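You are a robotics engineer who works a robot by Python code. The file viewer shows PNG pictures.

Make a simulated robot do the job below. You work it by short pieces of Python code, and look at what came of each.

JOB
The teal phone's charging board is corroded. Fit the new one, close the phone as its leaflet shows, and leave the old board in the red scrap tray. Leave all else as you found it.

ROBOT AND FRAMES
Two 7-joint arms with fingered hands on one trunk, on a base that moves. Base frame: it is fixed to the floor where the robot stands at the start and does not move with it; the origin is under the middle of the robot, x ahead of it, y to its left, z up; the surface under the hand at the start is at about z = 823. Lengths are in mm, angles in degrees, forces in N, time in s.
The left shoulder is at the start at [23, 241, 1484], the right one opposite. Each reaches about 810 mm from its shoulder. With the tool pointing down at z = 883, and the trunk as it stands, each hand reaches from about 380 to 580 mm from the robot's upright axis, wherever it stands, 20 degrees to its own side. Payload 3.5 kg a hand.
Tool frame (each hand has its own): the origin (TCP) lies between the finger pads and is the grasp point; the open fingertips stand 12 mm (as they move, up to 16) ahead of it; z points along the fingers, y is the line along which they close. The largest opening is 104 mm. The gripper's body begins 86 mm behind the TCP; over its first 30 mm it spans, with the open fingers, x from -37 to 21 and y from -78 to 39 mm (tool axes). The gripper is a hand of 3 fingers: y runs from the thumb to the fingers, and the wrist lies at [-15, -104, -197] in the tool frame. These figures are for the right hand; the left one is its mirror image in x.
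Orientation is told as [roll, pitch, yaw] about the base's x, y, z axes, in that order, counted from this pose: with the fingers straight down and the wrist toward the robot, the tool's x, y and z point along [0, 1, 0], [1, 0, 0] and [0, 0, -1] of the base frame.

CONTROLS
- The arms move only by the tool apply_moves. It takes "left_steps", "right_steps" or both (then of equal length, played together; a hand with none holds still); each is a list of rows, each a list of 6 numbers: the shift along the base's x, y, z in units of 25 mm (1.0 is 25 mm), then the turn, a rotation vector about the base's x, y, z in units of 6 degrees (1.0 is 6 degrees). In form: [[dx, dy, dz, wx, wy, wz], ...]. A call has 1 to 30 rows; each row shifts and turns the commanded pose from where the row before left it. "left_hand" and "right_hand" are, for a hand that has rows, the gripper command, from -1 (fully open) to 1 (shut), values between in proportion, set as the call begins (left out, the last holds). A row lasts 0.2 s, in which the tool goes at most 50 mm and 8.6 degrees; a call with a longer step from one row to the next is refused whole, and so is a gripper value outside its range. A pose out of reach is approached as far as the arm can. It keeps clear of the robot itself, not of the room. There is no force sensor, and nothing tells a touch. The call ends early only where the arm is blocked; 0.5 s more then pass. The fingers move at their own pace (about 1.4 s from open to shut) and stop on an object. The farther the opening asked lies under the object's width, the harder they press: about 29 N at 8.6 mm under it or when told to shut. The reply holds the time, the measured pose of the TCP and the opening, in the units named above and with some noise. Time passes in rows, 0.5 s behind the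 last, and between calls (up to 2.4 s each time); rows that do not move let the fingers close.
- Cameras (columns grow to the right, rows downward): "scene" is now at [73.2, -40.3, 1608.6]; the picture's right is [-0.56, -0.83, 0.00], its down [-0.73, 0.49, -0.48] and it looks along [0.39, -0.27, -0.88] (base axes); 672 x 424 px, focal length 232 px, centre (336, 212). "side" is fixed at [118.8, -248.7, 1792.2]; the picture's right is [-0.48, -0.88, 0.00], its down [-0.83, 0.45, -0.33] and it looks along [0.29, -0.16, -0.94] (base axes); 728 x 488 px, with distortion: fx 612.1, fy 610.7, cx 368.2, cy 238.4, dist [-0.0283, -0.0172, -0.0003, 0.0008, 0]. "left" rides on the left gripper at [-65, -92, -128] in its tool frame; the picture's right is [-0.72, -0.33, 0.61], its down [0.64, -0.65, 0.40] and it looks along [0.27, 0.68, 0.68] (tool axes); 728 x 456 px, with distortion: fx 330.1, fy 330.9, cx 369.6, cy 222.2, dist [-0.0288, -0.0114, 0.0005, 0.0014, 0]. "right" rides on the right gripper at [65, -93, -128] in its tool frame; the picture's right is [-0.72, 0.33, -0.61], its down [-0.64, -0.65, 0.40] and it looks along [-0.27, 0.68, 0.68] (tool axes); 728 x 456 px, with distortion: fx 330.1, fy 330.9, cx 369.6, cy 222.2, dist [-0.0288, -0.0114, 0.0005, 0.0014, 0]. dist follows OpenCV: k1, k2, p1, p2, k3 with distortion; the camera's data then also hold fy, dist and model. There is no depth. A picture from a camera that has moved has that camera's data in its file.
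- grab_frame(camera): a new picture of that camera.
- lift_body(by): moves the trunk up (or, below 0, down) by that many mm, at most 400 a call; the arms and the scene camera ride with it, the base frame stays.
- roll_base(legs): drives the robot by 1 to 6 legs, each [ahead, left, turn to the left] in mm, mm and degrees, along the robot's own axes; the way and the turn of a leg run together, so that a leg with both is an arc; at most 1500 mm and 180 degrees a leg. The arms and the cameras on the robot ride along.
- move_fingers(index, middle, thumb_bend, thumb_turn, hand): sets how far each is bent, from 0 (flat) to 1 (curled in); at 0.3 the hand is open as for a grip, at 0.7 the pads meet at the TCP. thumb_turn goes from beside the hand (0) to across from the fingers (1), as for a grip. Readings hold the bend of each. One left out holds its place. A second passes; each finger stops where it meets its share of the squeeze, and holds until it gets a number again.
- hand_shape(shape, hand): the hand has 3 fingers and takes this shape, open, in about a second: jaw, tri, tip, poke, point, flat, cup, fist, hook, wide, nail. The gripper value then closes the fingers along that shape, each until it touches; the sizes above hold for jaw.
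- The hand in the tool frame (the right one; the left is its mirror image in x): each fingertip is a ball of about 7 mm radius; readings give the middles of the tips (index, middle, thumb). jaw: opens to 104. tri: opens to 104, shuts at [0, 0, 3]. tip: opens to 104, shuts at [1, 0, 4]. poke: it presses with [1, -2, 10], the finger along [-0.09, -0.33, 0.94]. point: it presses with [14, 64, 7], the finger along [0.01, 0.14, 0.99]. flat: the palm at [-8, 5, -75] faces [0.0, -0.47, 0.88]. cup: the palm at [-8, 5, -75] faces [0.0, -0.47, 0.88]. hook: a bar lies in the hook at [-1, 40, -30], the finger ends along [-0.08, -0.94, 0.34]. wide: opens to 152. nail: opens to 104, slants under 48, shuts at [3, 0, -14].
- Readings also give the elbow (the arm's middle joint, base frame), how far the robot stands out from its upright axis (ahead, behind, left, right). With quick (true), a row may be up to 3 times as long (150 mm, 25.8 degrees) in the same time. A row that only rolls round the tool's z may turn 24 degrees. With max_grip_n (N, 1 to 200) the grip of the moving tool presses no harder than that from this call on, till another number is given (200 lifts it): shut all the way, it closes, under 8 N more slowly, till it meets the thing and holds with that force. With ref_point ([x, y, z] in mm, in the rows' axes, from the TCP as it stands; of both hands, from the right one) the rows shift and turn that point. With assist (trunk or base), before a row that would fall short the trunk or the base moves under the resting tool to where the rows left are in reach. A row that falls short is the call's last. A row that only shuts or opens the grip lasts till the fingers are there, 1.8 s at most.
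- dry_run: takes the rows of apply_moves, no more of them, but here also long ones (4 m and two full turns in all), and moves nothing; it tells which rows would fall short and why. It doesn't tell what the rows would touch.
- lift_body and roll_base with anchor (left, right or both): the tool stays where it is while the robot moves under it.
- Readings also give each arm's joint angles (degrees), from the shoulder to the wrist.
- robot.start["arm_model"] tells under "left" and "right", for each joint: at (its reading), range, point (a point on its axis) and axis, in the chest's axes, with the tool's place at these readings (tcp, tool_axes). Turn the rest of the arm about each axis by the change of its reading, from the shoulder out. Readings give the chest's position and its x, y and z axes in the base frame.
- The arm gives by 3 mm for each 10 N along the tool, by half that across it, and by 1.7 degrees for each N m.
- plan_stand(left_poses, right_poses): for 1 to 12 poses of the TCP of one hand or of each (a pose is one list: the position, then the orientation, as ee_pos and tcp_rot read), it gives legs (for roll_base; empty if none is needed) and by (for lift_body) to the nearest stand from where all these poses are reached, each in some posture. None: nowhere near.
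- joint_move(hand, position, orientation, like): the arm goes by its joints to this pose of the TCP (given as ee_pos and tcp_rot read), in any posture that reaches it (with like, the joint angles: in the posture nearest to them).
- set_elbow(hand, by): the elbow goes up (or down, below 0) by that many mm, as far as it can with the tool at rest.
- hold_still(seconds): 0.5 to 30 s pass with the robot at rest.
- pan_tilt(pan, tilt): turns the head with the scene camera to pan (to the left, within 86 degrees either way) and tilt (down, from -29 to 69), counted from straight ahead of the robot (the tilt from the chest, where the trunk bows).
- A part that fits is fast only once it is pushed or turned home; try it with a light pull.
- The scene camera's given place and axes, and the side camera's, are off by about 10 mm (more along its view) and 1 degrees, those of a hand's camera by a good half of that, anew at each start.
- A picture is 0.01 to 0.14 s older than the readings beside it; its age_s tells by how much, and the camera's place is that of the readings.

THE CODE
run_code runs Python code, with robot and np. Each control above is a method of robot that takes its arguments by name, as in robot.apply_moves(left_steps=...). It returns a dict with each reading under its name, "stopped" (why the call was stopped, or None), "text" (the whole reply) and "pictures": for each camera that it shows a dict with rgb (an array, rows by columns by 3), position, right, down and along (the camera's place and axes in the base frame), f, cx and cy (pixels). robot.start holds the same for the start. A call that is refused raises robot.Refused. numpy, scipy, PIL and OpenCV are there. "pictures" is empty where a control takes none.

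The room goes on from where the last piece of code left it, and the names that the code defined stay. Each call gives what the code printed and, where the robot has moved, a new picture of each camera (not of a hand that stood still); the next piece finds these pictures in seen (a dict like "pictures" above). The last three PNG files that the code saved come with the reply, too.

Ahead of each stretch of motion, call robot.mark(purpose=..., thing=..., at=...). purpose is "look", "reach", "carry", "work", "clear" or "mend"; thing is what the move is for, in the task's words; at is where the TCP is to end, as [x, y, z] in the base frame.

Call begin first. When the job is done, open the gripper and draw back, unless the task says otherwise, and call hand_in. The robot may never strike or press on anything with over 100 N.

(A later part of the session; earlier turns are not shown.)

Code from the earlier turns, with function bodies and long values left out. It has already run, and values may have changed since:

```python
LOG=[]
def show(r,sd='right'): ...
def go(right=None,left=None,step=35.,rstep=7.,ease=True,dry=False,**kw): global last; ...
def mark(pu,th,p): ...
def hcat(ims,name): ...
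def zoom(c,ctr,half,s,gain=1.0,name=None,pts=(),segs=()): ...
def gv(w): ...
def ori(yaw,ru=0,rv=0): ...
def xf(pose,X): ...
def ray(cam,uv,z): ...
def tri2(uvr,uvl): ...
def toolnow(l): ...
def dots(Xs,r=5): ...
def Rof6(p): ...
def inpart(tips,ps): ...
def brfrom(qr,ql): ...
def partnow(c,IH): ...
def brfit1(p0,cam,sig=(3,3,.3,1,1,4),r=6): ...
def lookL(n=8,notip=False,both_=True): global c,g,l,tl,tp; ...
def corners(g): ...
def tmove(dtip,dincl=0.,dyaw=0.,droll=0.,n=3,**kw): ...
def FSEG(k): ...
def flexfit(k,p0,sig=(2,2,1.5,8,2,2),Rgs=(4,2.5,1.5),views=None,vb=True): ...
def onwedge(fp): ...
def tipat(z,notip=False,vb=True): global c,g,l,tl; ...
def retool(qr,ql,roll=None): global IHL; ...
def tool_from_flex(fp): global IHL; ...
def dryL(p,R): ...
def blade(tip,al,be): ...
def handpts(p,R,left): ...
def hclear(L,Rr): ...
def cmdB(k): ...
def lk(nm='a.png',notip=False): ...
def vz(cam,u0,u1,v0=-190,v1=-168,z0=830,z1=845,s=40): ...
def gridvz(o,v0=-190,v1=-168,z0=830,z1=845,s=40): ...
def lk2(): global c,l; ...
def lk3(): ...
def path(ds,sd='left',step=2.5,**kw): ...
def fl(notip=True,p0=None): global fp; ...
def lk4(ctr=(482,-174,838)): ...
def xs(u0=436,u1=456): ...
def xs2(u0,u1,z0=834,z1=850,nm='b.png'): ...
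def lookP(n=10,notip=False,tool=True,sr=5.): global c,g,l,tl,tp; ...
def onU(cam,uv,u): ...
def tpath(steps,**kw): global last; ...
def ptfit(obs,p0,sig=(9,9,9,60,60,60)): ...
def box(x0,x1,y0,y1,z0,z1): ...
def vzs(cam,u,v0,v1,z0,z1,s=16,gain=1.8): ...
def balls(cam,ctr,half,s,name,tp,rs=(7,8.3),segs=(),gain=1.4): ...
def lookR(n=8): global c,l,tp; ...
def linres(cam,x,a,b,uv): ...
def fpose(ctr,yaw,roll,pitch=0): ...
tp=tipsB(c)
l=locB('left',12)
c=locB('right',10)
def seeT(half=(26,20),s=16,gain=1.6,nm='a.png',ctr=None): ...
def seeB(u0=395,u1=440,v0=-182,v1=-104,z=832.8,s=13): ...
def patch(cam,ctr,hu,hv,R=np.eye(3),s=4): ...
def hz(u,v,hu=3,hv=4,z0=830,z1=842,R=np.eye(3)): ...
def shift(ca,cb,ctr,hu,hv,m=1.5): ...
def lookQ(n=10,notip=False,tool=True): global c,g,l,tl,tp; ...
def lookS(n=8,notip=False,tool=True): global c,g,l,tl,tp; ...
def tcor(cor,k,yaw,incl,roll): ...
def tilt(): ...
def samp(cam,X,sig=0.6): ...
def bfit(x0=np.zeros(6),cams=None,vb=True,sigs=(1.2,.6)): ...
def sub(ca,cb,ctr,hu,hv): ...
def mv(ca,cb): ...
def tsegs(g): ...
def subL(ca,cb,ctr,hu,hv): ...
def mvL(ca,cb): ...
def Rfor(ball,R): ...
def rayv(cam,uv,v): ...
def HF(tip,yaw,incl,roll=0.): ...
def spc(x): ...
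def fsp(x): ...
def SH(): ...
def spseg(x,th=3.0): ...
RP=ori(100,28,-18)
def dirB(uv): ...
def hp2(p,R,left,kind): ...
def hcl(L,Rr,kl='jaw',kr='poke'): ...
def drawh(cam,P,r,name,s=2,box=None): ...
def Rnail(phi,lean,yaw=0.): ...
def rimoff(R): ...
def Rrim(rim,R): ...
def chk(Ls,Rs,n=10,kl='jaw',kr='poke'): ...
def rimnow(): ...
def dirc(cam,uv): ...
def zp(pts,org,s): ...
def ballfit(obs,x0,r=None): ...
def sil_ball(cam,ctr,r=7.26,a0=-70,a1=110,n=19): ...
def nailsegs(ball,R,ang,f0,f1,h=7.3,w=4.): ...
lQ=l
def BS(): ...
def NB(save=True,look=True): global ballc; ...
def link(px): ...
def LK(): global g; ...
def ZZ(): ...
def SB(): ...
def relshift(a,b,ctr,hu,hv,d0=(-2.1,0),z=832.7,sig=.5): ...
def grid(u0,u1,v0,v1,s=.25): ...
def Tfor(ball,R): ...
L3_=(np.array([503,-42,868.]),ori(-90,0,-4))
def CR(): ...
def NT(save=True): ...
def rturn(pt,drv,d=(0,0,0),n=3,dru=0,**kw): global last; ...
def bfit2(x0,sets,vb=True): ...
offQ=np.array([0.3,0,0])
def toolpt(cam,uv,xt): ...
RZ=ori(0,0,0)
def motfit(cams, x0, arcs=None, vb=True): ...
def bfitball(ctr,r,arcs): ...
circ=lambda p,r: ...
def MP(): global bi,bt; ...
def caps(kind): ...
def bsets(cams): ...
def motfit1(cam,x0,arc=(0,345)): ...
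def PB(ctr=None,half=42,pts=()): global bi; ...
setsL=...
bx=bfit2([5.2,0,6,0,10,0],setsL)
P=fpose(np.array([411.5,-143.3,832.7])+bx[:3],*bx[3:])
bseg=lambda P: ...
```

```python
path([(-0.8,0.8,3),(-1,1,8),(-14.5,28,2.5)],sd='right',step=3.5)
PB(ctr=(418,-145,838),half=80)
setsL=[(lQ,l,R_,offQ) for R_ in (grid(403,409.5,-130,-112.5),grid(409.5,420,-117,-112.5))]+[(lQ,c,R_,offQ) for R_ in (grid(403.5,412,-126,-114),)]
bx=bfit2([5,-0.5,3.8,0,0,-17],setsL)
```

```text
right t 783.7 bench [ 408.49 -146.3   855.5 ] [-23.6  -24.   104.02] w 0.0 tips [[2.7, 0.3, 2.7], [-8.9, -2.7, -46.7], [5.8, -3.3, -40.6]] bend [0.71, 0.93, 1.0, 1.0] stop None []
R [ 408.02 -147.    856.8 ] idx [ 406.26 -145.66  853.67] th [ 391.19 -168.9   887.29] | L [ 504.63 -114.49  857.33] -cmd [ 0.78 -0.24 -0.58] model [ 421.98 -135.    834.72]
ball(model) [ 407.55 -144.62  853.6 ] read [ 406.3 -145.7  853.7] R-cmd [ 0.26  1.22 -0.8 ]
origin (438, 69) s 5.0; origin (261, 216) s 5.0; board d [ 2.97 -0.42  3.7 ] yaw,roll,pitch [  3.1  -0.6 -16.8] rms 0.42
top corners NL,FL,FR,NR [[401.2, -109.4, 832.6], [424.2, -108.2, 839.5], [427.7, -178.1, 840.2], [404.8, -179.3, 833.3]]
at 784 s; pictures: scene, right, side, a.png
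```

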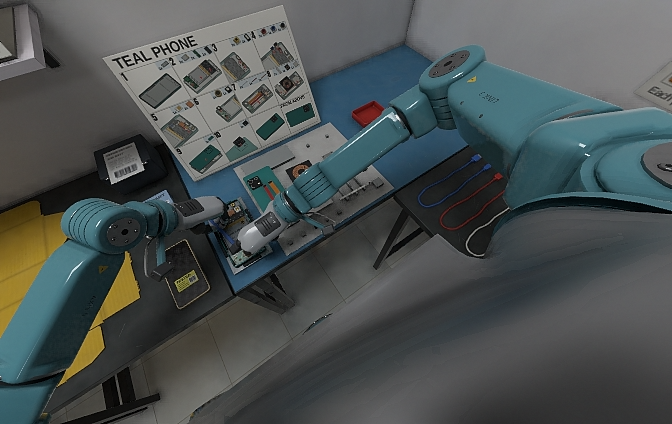

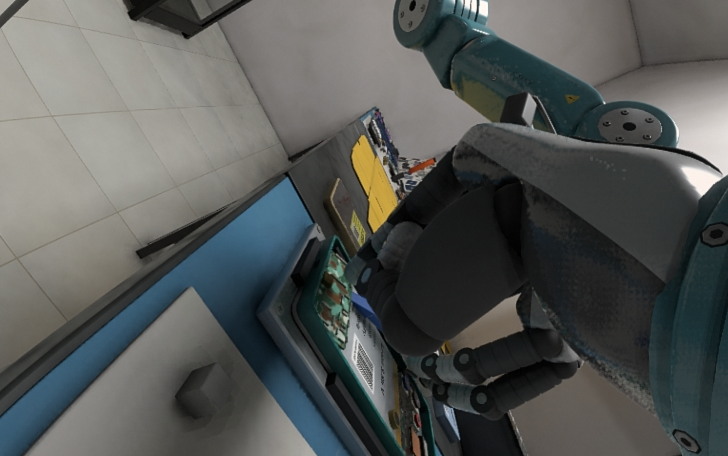

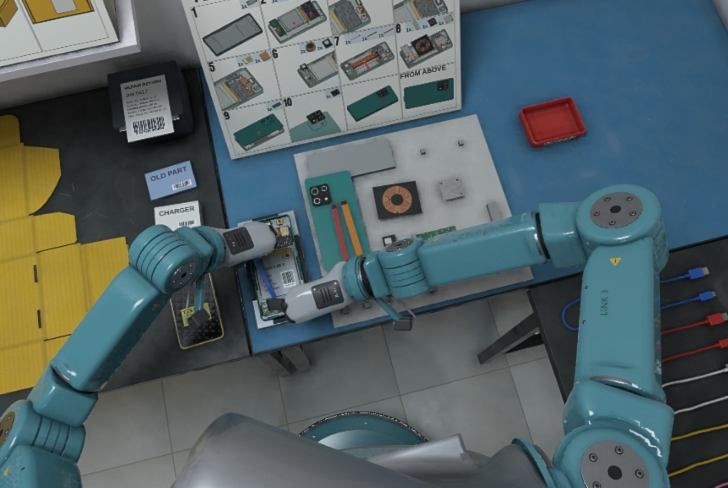

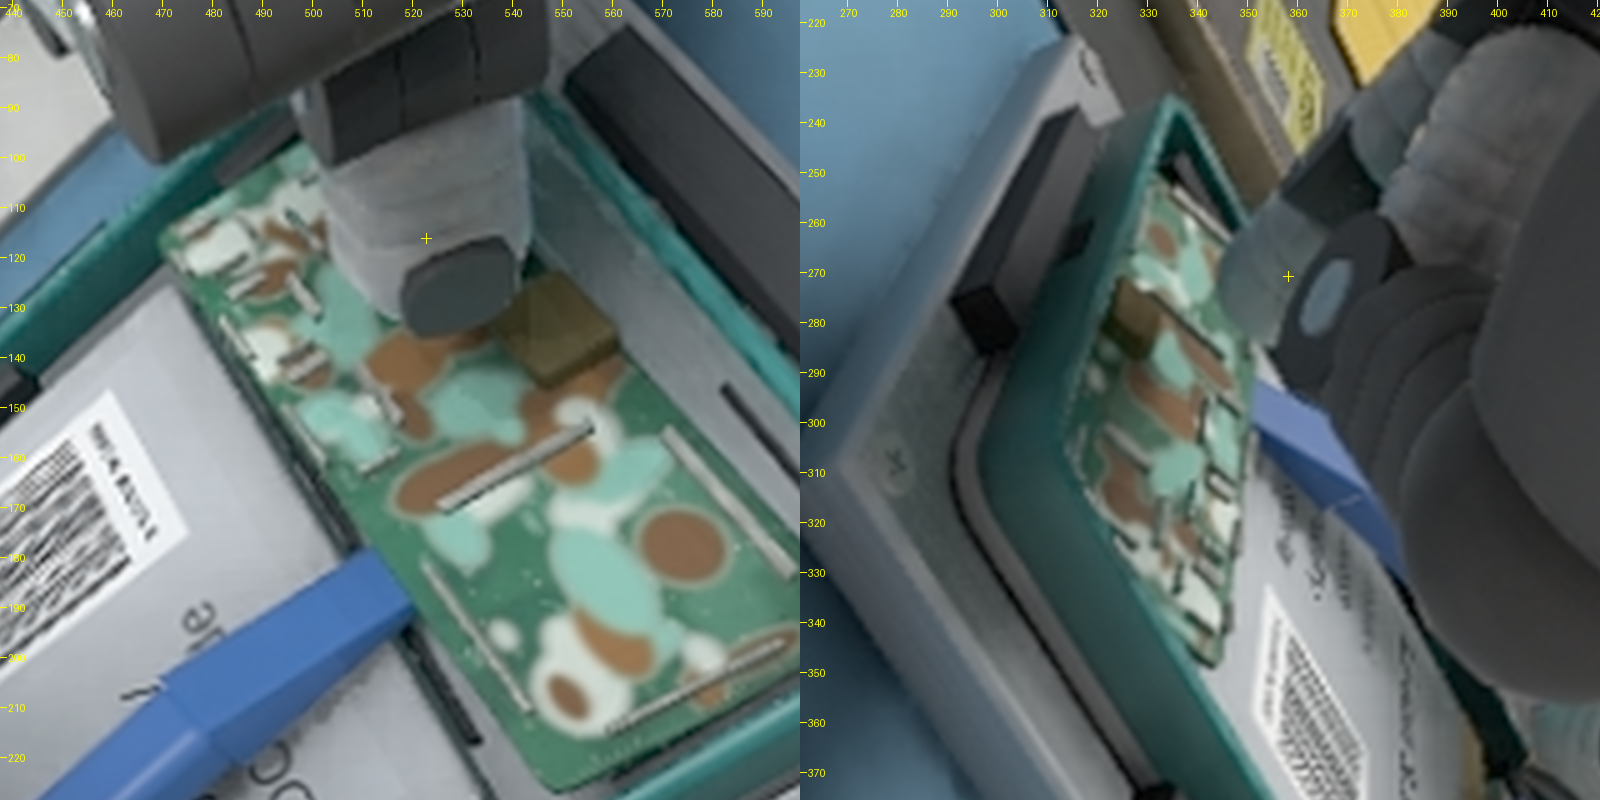

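```python
mark('carry','old charging board',Rfor((420,-144,843),RP)[0])
path([(-0.6,0.4,-5.5),(0,0,-5.4),(3.5,0,0)],sd='right',step=2.8)
pR,RR=cmdB('right'); pL,RL=cmdB('left')
go(right=[(pR+[10.5,0,0.3],RR)],left=[(pL+[10.5,0,1.6],RL)],step=2.6,ease=False)
PB(ctr=(428,-145,838),half=80)
bx=bfit2(bx+[13,0,0,-2,0,-1],[(lQ,l,R_,offQ) for R_ in (grid(403,409.5,-130,-112.5),grid(409.5,420,-117,-112.5))])
```

```text
right t 785.4 bench [ 410.38 -147.56  846.2 ] [-23.6  -24.1  103.92] w 0.0 tips [[2.7, 0.3, 2.7], [-8.9, -2.7, -46.7], [5.8, -3.3, -40.6]] bend [0.71, 0.93, 1.0, 1.0] stop None []
right t 786.7 bench [ 420.8  -145.12  845.5 ] [-23.6  -24.   104.02] w 0.0 tips [[2.2, 0.6, 2.9], [-8.9, -2.7, -46.7], [5.8, -3.3, -40.6]] bend [0.71, 0.93, 1.0, 1.0] stop None []
left t 786.7 bench [ 513.44 -115.65  859.1 ] [ 12.8    1.6  -76.68] w 4.7 tips [[-6.2, 6.2, 3.3], [12.0, 6.9, 4.1], [0.2, -10.6, 2.0]] bend [0.7, 0.7, 0.66, 1.0] stop None []
R [ 419.79 -146.07  846.53] idx [ 418.48 -144.35  843.54] th [ 403.01 -167.98  877.05] | L [ 513.67 -114.37  859.21] -cmd [-0.68 -0.11 -0.29] model [ 431.01 -134.78  836.55]
ball(model) [ 419.31 -143.7   843.33] read [ 418.5 -144.3  843.5] R-cmd [-1.38  1.74 -0.47]
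origin (437, 72) s 5.0; origin (276, 208) s 5.0; board d [ 17.61 -38.39 -91.08] yaw,roll,pitch [-22.7   5.4 -24.4] rms 0.91
top corners NL,FL,FR,NR [[431.2, -144.8, 739.6], [451.4, -153.2, 749.6], [427.0, -218.6, 743.6], [406.8, -210.1, 733.7]]
at 787 s; pictures: scene, right, left, side, a.png
```

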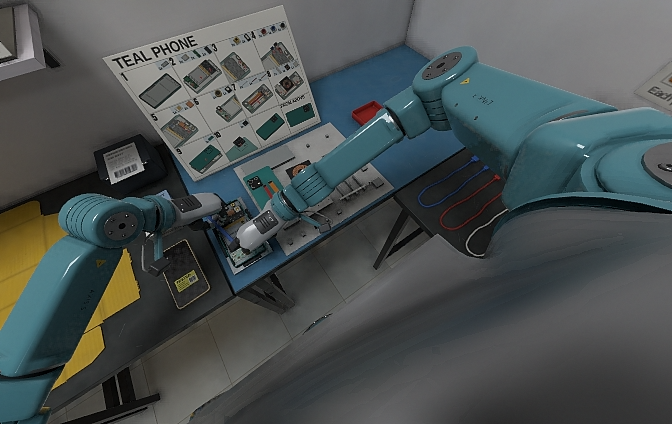

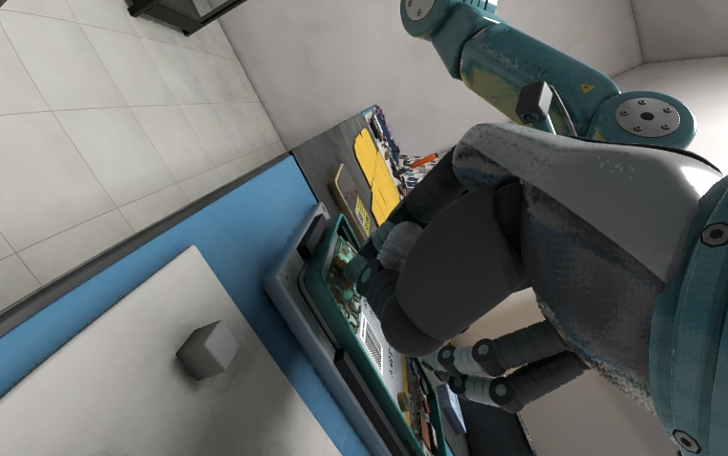

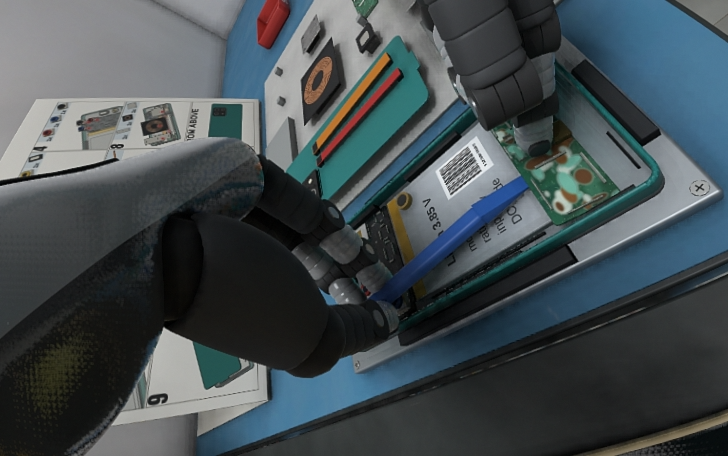

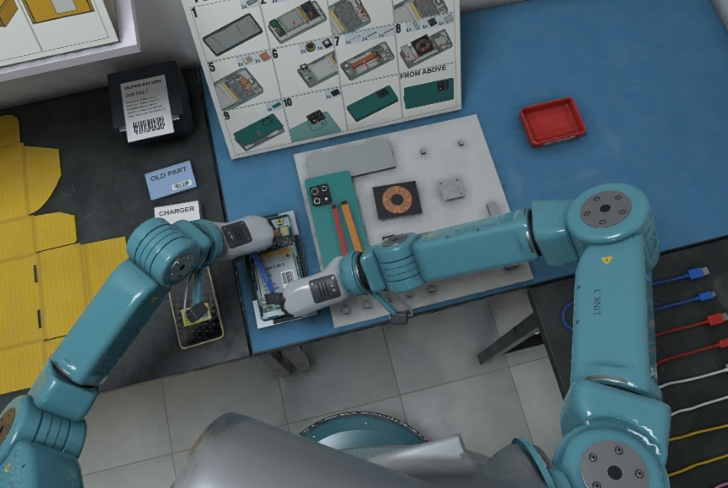

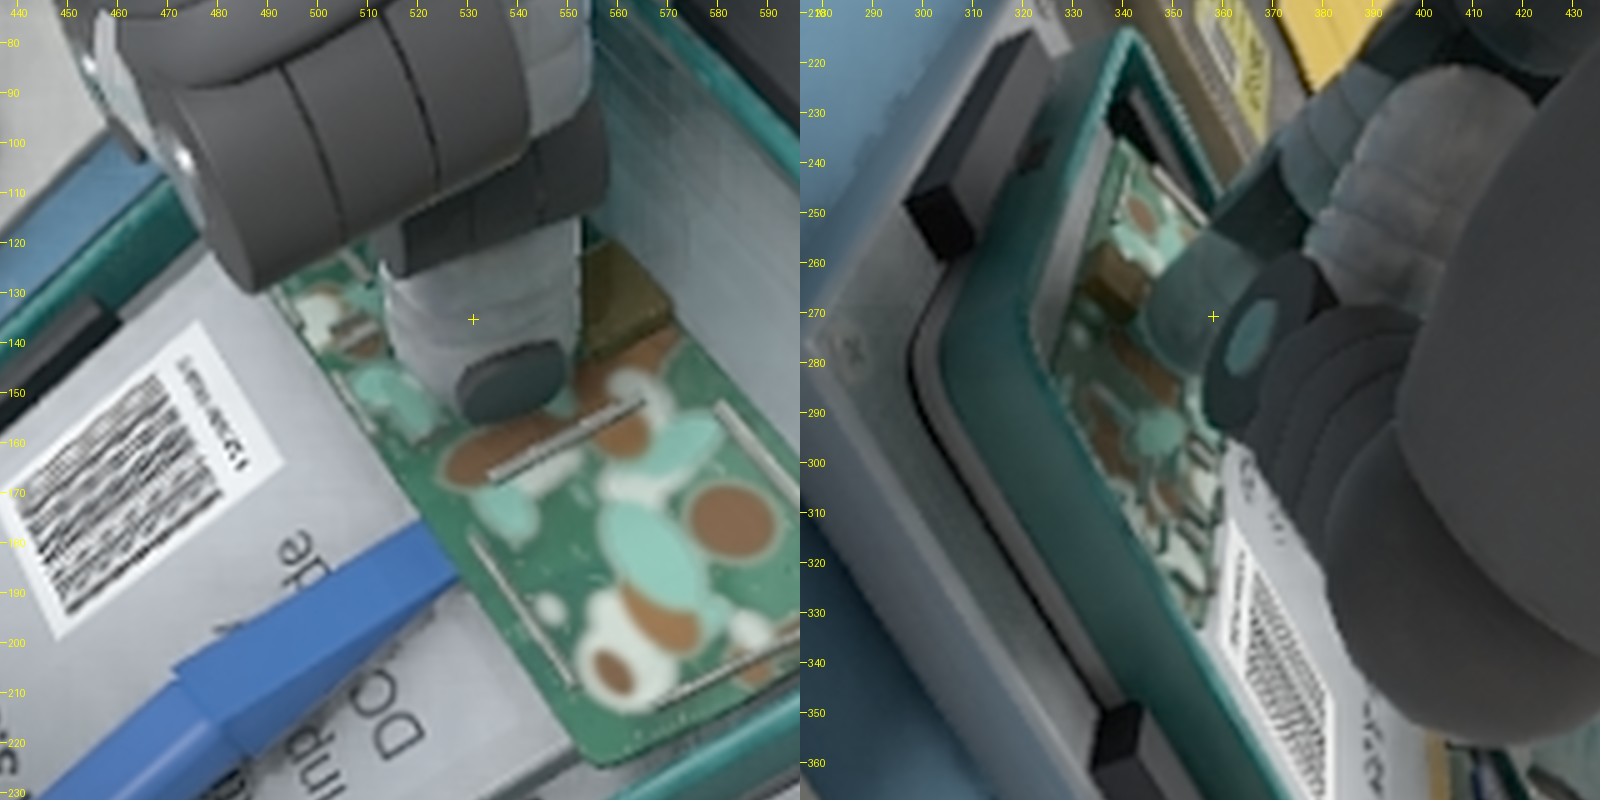

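```python
print('disk',tri2((344,250),(582.7,176)))
setsL=[(lQ,l,R_,offQ) for R_ in (grid(403,409.5,-130,-112.5),grid(409.5,420,-117,-112.5))]+[(lQ,c,R_,offQ) for R_ in (grid(403.5,412,-126,-114),)]
bx=bfit2([8.5,-0.5,2.3,0,0,-11],setsL)
print(ray(l,(520.5,176),837),ray(l,(556,225),837),ray(l,(490,128),837))
```

```text
disk (array([ 414.05, -120.75,  834.56]), [0.2, 0.2])
board d [ 8.96 -0.06  3.1 ] yaw,roll,pitch [  1.5   0.1 -14.5] rms 0.39
top corners NL,FL,FR,NR [[407.9, -108.7, 832.9], [431.1, -108.1, 838.9], [433.0, -178.0, 838.7], [409.8, -178.6, 832.7]]
[ 432.28 -135.01  837.  ] [ 430.87 -108.62  837.  ] [ 432.28 -166.27  837.  ]
at 787 s; pictures: none, as the robot has not moved
```

```python
path([(0,0,-2.4),(4.2,0,0)],sd='right',step=2.2)
pR,RR=cmdB('right'); pL,RL=cmdB('left')
go(right=[(pR+[11,0,0.7],RR)],left=[(pL+[10.5,0,-0.3],RL)],step=2.8,ease=False)
PB(ctr=(436,-145,838),half=80)
print('far edge',ray(l,(520.5,176),838))
```

```text
right t 787.8 bench [ 423.06 -145.45  845.4 ] [-23.5  -24.2  104.02] w 0.0 tips [[2.0, -0.3, 2.8], [-8.9, -2.7, -46.7], [5.8, -3.3, -40.6]] bend [0.71, 0.93, 1.0, 1.0] stop None []
right t 789.1 bench [ 436.43 -145.95  846.5 ] [-23.5  -24.2  104.02] w 0.0 tips [[2.2, 0.5, 2.4], [-8.9, -2.7, -46.7], [5.8, -3.3, -40.6]] bend [0.7, 0.93, 1.0, 1.0] stop None []
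left t 789.1 bench [ 524.48 -113.97  859.2 ] [ 12.8    1.6  -76.68] w 3.9 tips [[-7.0, 7.2, 3.7], [12.0, 6.7, 3.0], [0.2, -10.6, 2.0]] bend [0.7, 0.7, 0.67, 1.0] stop None []
R [ 434.95 -146.87  847.14] idx [ 433.51 -145.45  844.53] th [ 418.14 -168.82  877.61] | L [ 524.74 -114.02  860.64] -cmd [-0.11  0.24  1.44] model [ 442.09 -134.49  838.  ]
ball(model) [ 434.47 -144.48  843.95] read [ 433.5 -145.5  844.5] R-cmd [-1.42  0.95  1.84]
origin (445, 68) s 5.0; origin (269, 197) s 5.0; far edge [ 443.45 -135.    838.  ]
at 789 s; pictures: scene, right, left, side, a.png
```

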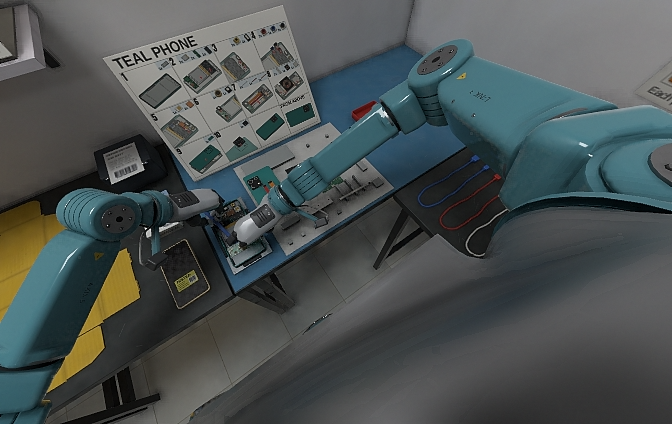

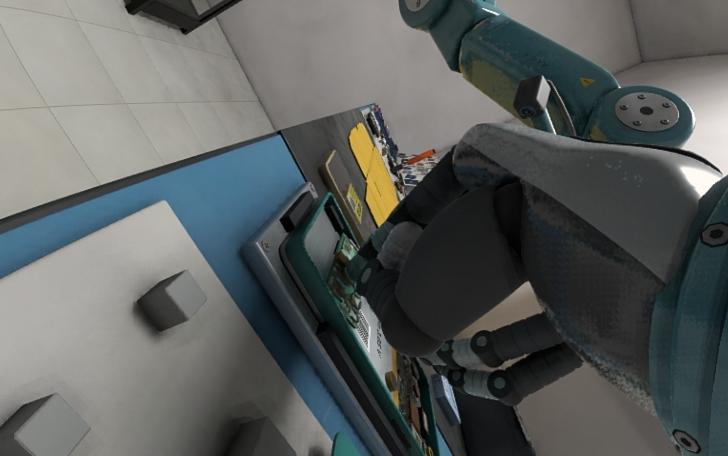

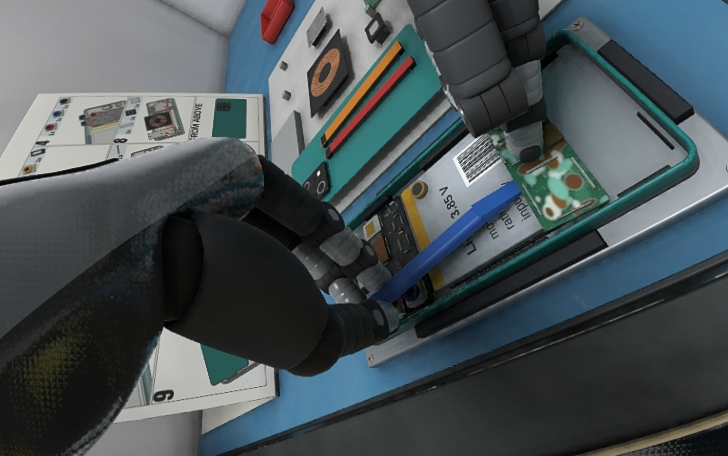

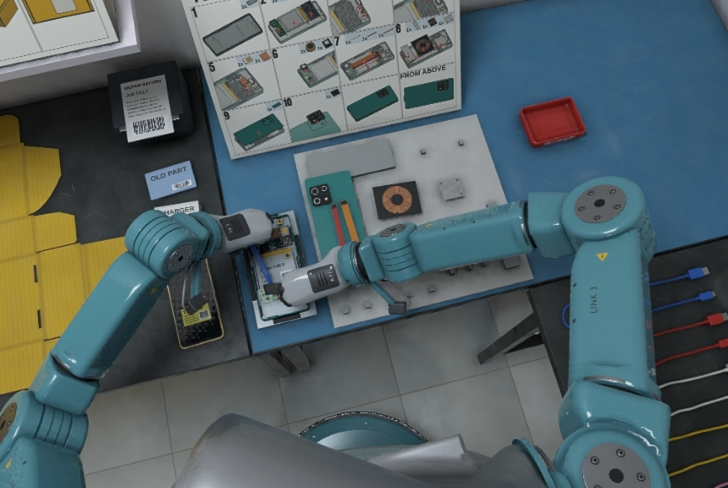

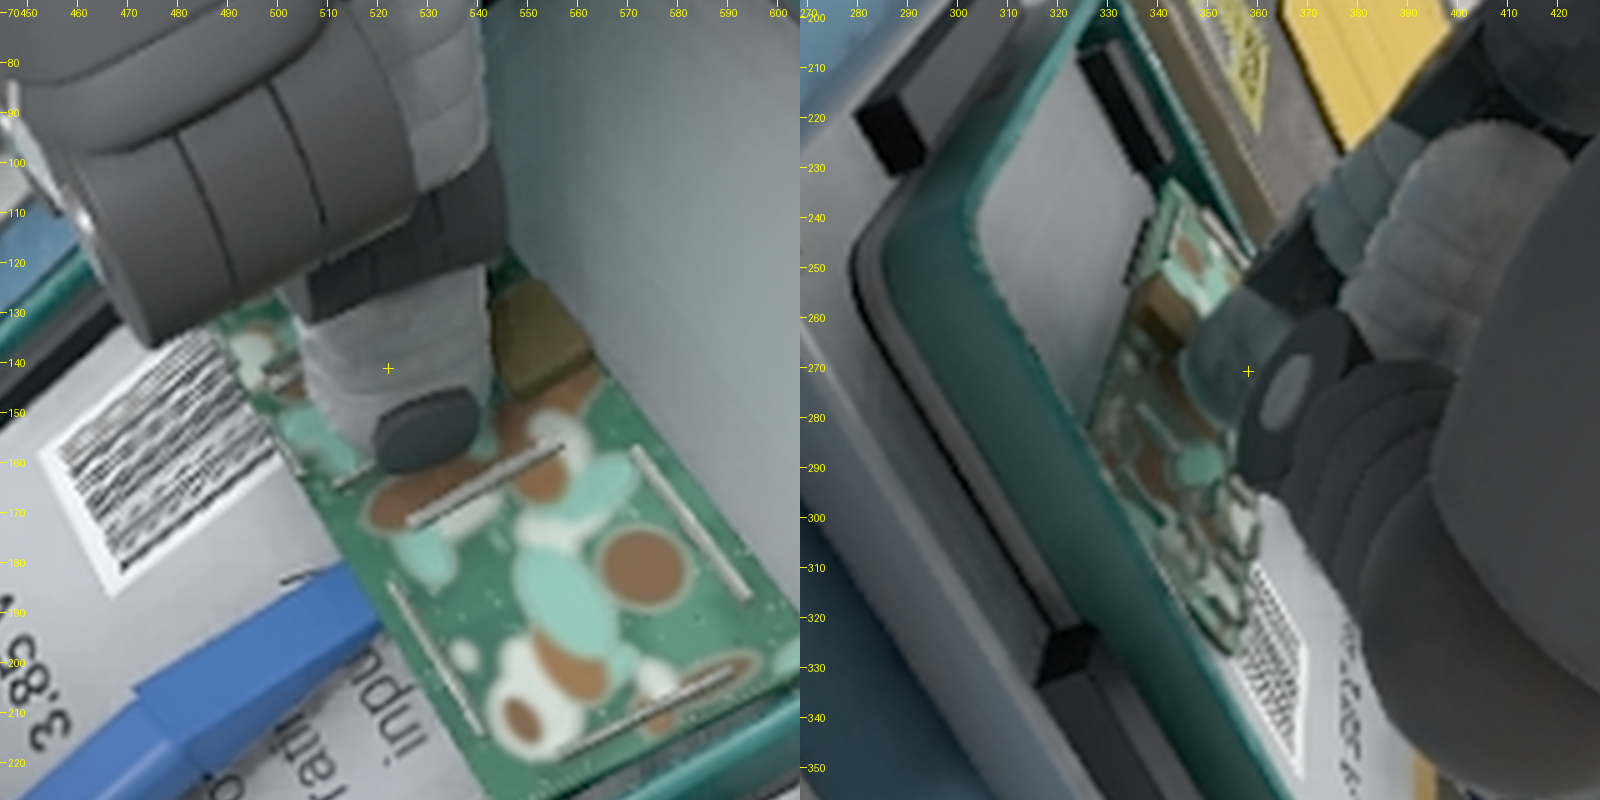

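```python
pR,RR=cmdB('right'); pL,RL=cmdB('left')
go(right=[(pR+[20,0.3,0.5],RR)],left=[(pL+[19.5,0,0],RL)],step=3.4,ease=False)
PB(ctr=(455,-145,838),half=80)
print('disk',ray(l,(573,181),837.5))
```

```text
right t 790.7 bench [ 455.18 -145.64  846.9 ] [-23.5  -24.2  104.02] w 0.0 tips [[2.0, -0.9, 2.9], [-8.9, -2.7, -46.7], [5.8, -3.3, -40.6]] bend [0.71, 0.93, 1.0, 1.0] stop None []
left t 790.7 bench [ 543.68 -114.99  860.  ] [ 12.7    1.6  -76.78] w 3.4 tips [[-7.0, 7.2, 3.7], [11.9, 6.8, 4.2], [0.2, -10.6, 2.0]] bend [0.7, 0.7, 0.67, 1.0] stop None []
R [ 454.88 -145.58  848.02] idx [ 454.09 -145.16  844.49] th [ 438.11 -167.65  878.43] | L [ 543.31 -115.56  860.11] -cmd [-1.04 -1.3   0.9 ] model [ 460.65 -135.87  837.34]
ball(model) [ 454.4  -143.19  844.83] read [ 454.1 -145.2  844.5] R-cmd [-1.49  1.93  2.22]
origin (445, 70) s 5.0; origin (267, 198) s 5.0; disk [ 447.31 -121.23  837.5 ]
at 791 s; pictures: scene, right, left, side, a.png
```

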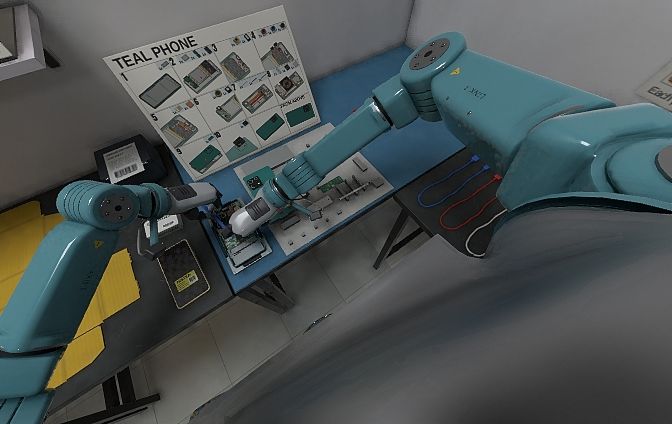

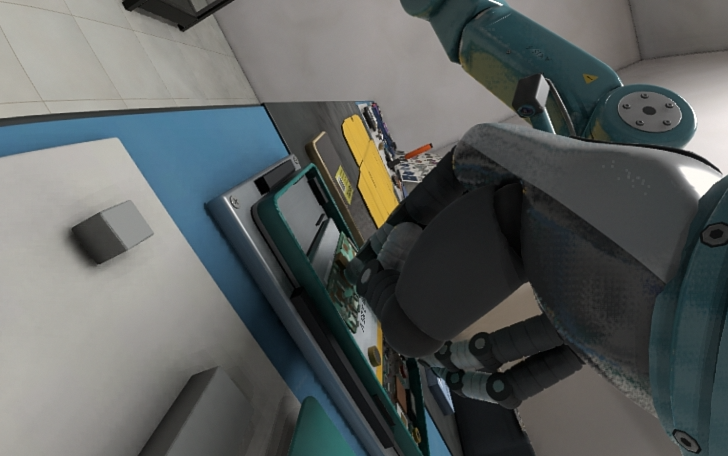

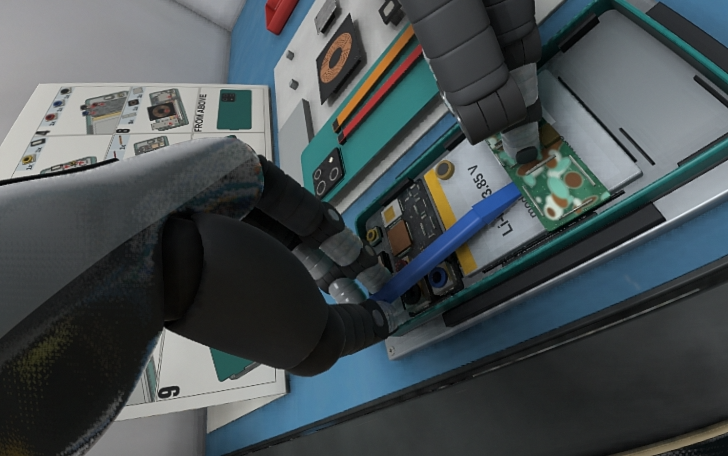

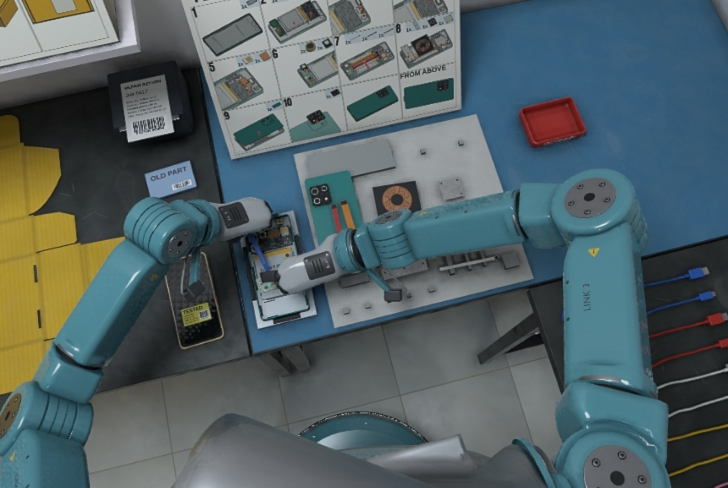

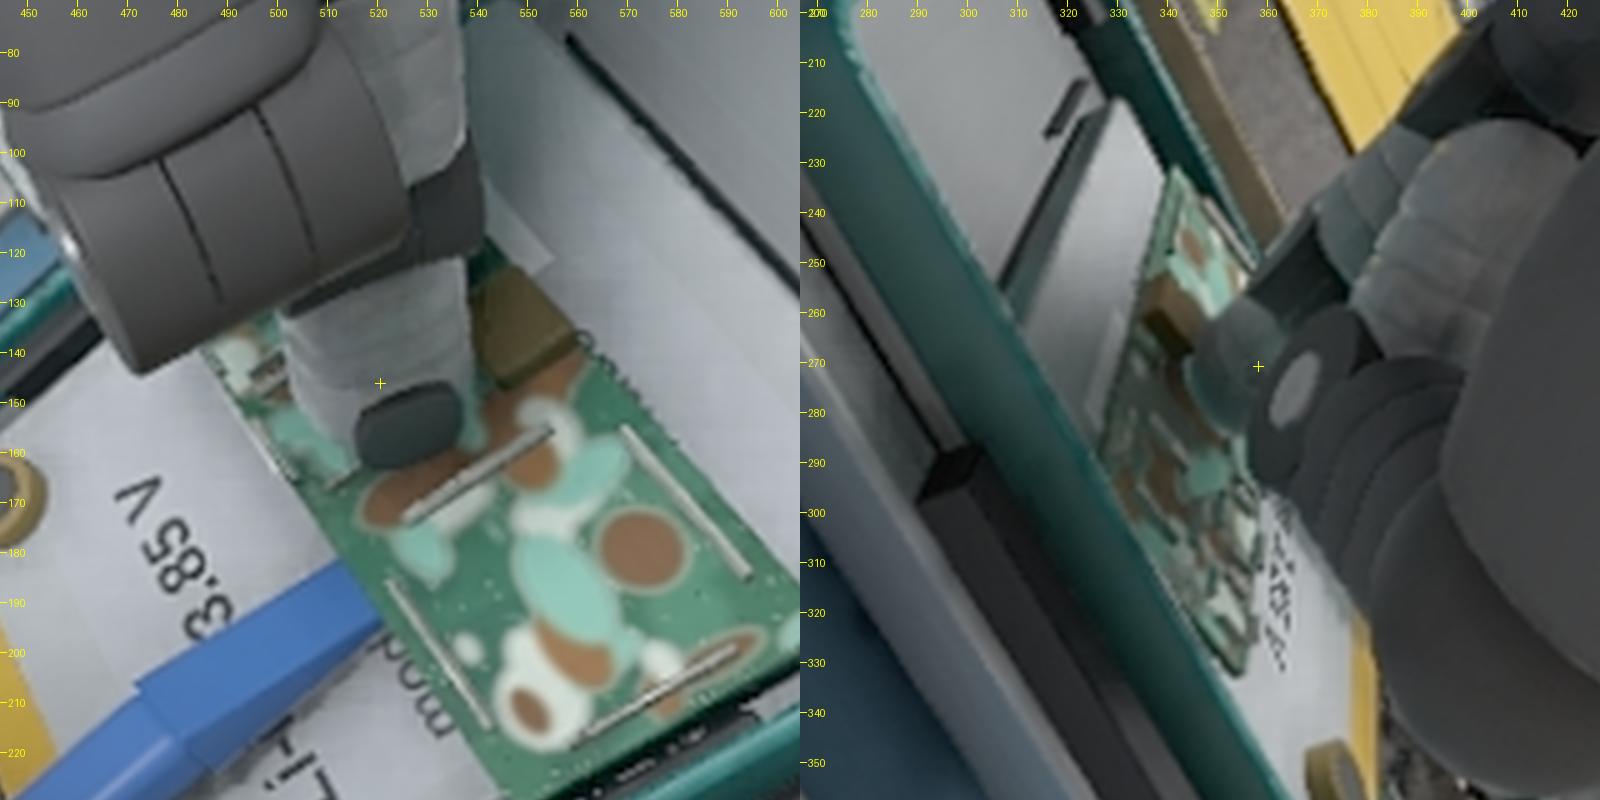

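```python
mark('clear','pry tool',L3_[0])
path([(8,0,0.8)],sd='left',step=3)
pR,RR=cmdB('right'); pL,RL=cmdB('left')
Lp=(np.array([520,-40,868.]),ori(-90,0,-4))
Rw=[(pR+[0,0,14],RR),(np.array([452,-150,872.]),ori(50,14,-9)),(np.array([453,-146,868.]),RZ)]
chk([(pL,RL),(pL+[2,8,12],RL),Lp,Lp],[(pR,RR)]+Rw,4,'jaw','poke')
mark('reach','old charging board',(453,-143,831))
go(right=Rw[:1],left=[(pL+[2,6,13],RL)],step=6)
go(right=Rw[1:],left=[Lp],step=16,rstep=8)
r=robot.hand_shape(shape='nail',hand='right'); last=r; LOG.append(r); show(r)
go(right=[((453,-145,845),RZ)],step=4,right_hand=gv(36),max_grip_n=20)
lookS(tool=False)
hcat([zoom(l,(453,-143,838),(70,70),5.7,gain=1.5,pts=[tp[0],tp[2]]),zoom(c,(453,-143,838),(100,100),4,gain=1.5,pts=[tp[0],tp[2]])],'a.png')
```

```text
left t 791.8 bench [ 552.48 -114.63  859.6 ] [ 12.8    1.5  -76.78] w 3.4 tips [[-7.0, 7.2, 3.7], [11.9, 6.8, 4.2], [0.2, -10.6, 2.0]] bend [0.7, 0.7, 0.67, 1.0] stop None []
[(62, 834, 847), (62, 839, 851), (63, 844, 855), (63, 848, 859), (63, 848, 859), (47, 852, 858), (46, 857, 857), (61, 861, 856), (61, 861, 856), (55, 860, 856), (51, 858, 856), (46, 857, 856)]
right t 793.0 bench [ 455.42 -145.79  859.9 ] [-23.6  -24.1  103.92] w 0.0 tips [[1.7, 0.8, 3.9], [-8.9, -2.7, -46.7], [5.8, -3.3, -40.6]] bend [0.71, 0.93, 1.0, 1.0] stop None []
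left t 793.0 bench [ 554.49 -110.89  872.4 ] [ 12.8    1.5  -76.78] w 2.9 tips [[-5.6, 7.3, 4.0], [11.4, 6.8, 3.8], [0.2, -10.6, 2.0]] bend [0.7, 0.7, 0.67, 1.0] stop None []
right t 796.5 bench [ 452.1  -144.18  868.  ] [-0.1   0.1  -0.08] w 0.0 tips [[1.2, -0.1, 2.8], [-8.9, -2.7, -46.7], [5.8, -3.3, -40.6]] bend [0.71, 0.93, 1.0, 1.0] stop None []
left t 796.5 bench [521.33 -41.05 867.4 ] [  4.4    0.2  -90.28] w 2.9 tips [[-5.6, 7.3, 4.0], [11.4, 6.8, 3.8], [0.2, -10.6, 2.0]] bend [0.7, 0.7, 0.67, 1.0] stop None []
right t 797.4 bench [ 452.17 -144.06  868.1 ] [-0.1   0.1   0.02] w 93.0 tips [[1.0, 55.0, 3.3], [-8.9, -2.7, -46.7], [0.1, -55.8, 1.7]] bend [0.33, 0.93, 0.36, 0.98] stop None []
right t 799.2 bench [ 452.65 -145.07  842.8 ] [-0.1   0.1   0.02] w 34.6 tips [[2.2, 24.0, -14.4], [-8.9, -2.7, -46.7], [1.5, -26.2, -15.2]] bend [0.69, 0.93, 0.46, 1.0] stop None []
R [ 452.4  -144.42  844.87] idx [ 476.44 -142.23  859.2 ] th [ 426.25 -142.87  860.15] | L [520.54 -40.95 867.75] -cmd [ 0.54 -0.95 -0.25] model [433.02 -42.18 857.68]
origin (345, 57) s 5.7; origin (255, 173) s 4;
at 799 s; pictures: scene, right, left, side, a.png
```

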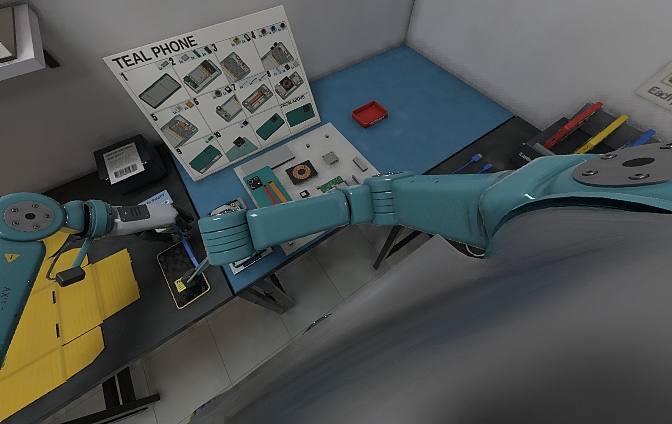

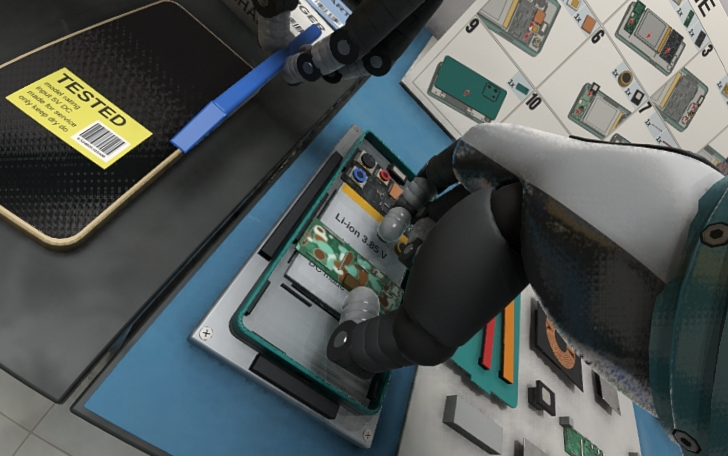

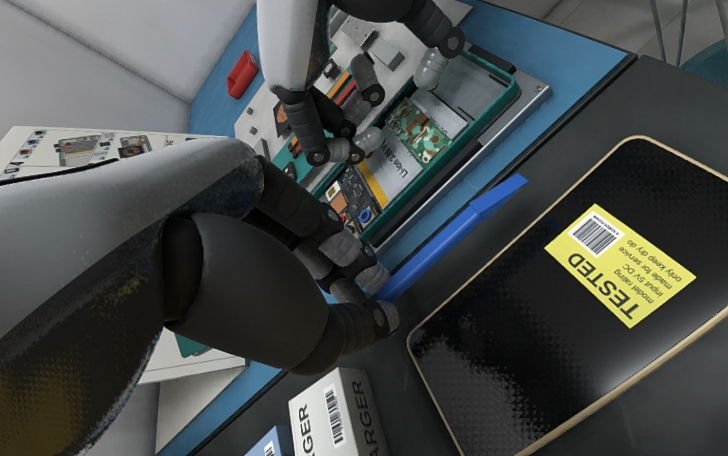

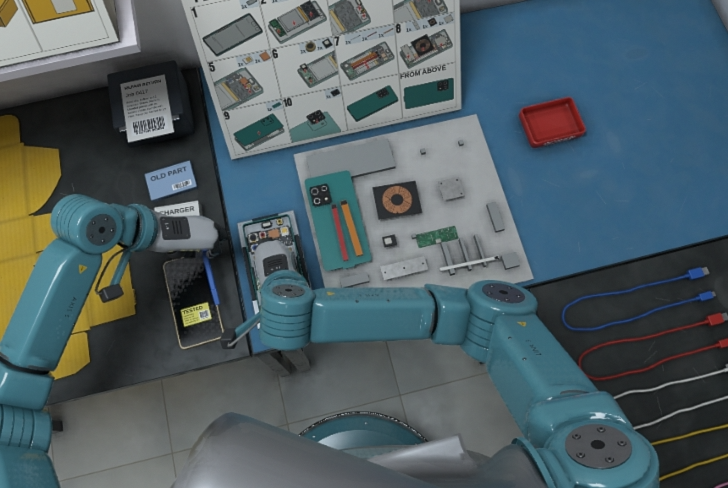

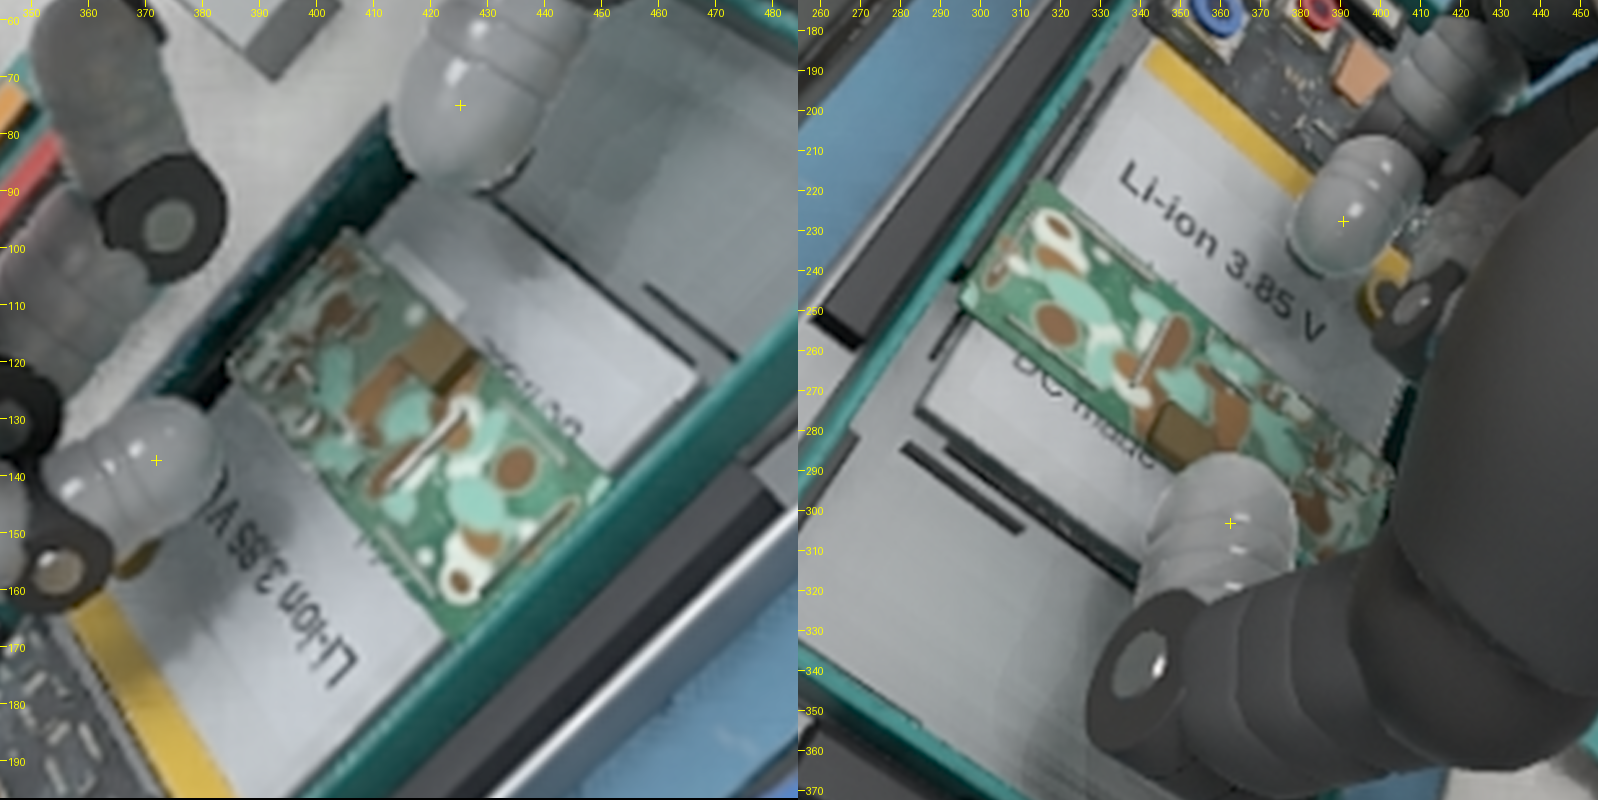

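```python
bx=bfit2([42,0,4.1,0,0,0],[(lQ,k,R_,offQ) for k in (l,c) for R_ in (grid(403,409.5,-130,-112.5),grid(409.5,420,-117,-112.5),grid(408,413,-146,-136.5))])
ctr=np.array([411.5,-143.3,832.7])+bx[:3]
tgt=np.array([ctr[0]+0.8,ctr[1]+0.5-2.0,830.4]); d=tgt-c['tcp']; print(tgt,d)
path([(d[0],d[1],d[2]+5),(0,0,-5.6)],sd='right',step=3.5,right_hand=gv(30))
lookS(tool=False)
hcat([zoom(l,(453,-143,838),(50,50),8,gain=1.5,pts=[tp[0],tp[2]]),zoom(c,(453,-143,838),(66,66),6,gain=1.5,pts=[tp[0],tp[2]])],'a.png')
```

```text
board d [43.34  0.08  4.86] yaw,roll,pitch [-0.  -0.7 -0.6] rms 0.29
top corners NL,FL,FR,NR [[442.8, -108.2, 837.0], [466.8, -108.2, 837.2], [466.8, -178.2, 838.1], [442.8, -178.2, 837.9]]
[ 455.64 -144.72  830.4 ] [  3.24  -0.3  -14.47]
right t 800.5 bench [ 456.48 -144.68  829.3 ] [-0.1   0.1   0.02] w 30.4 tips [[1.7, 21.0, -14.6], [-9.6, -4.4, -47.4], [2.1, -23.2, -14.6]] bend [0.7, 0.93, 0.5, 1.0] stop None []
R [ 456.8  -143.93  829.9 ] idx [ 477.84 -142.26  844.44] th [ 433.64 -141.71  844.55] | L [520.52 -40.99 867.63] -cmd [ 0.52 -0.99 -0.37] model [433.   -42.2  857.54]
origin (365, 77) s 8; origin (304, 205) s 6;
at 801 s; pictures: scene, right, side, a.png
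```

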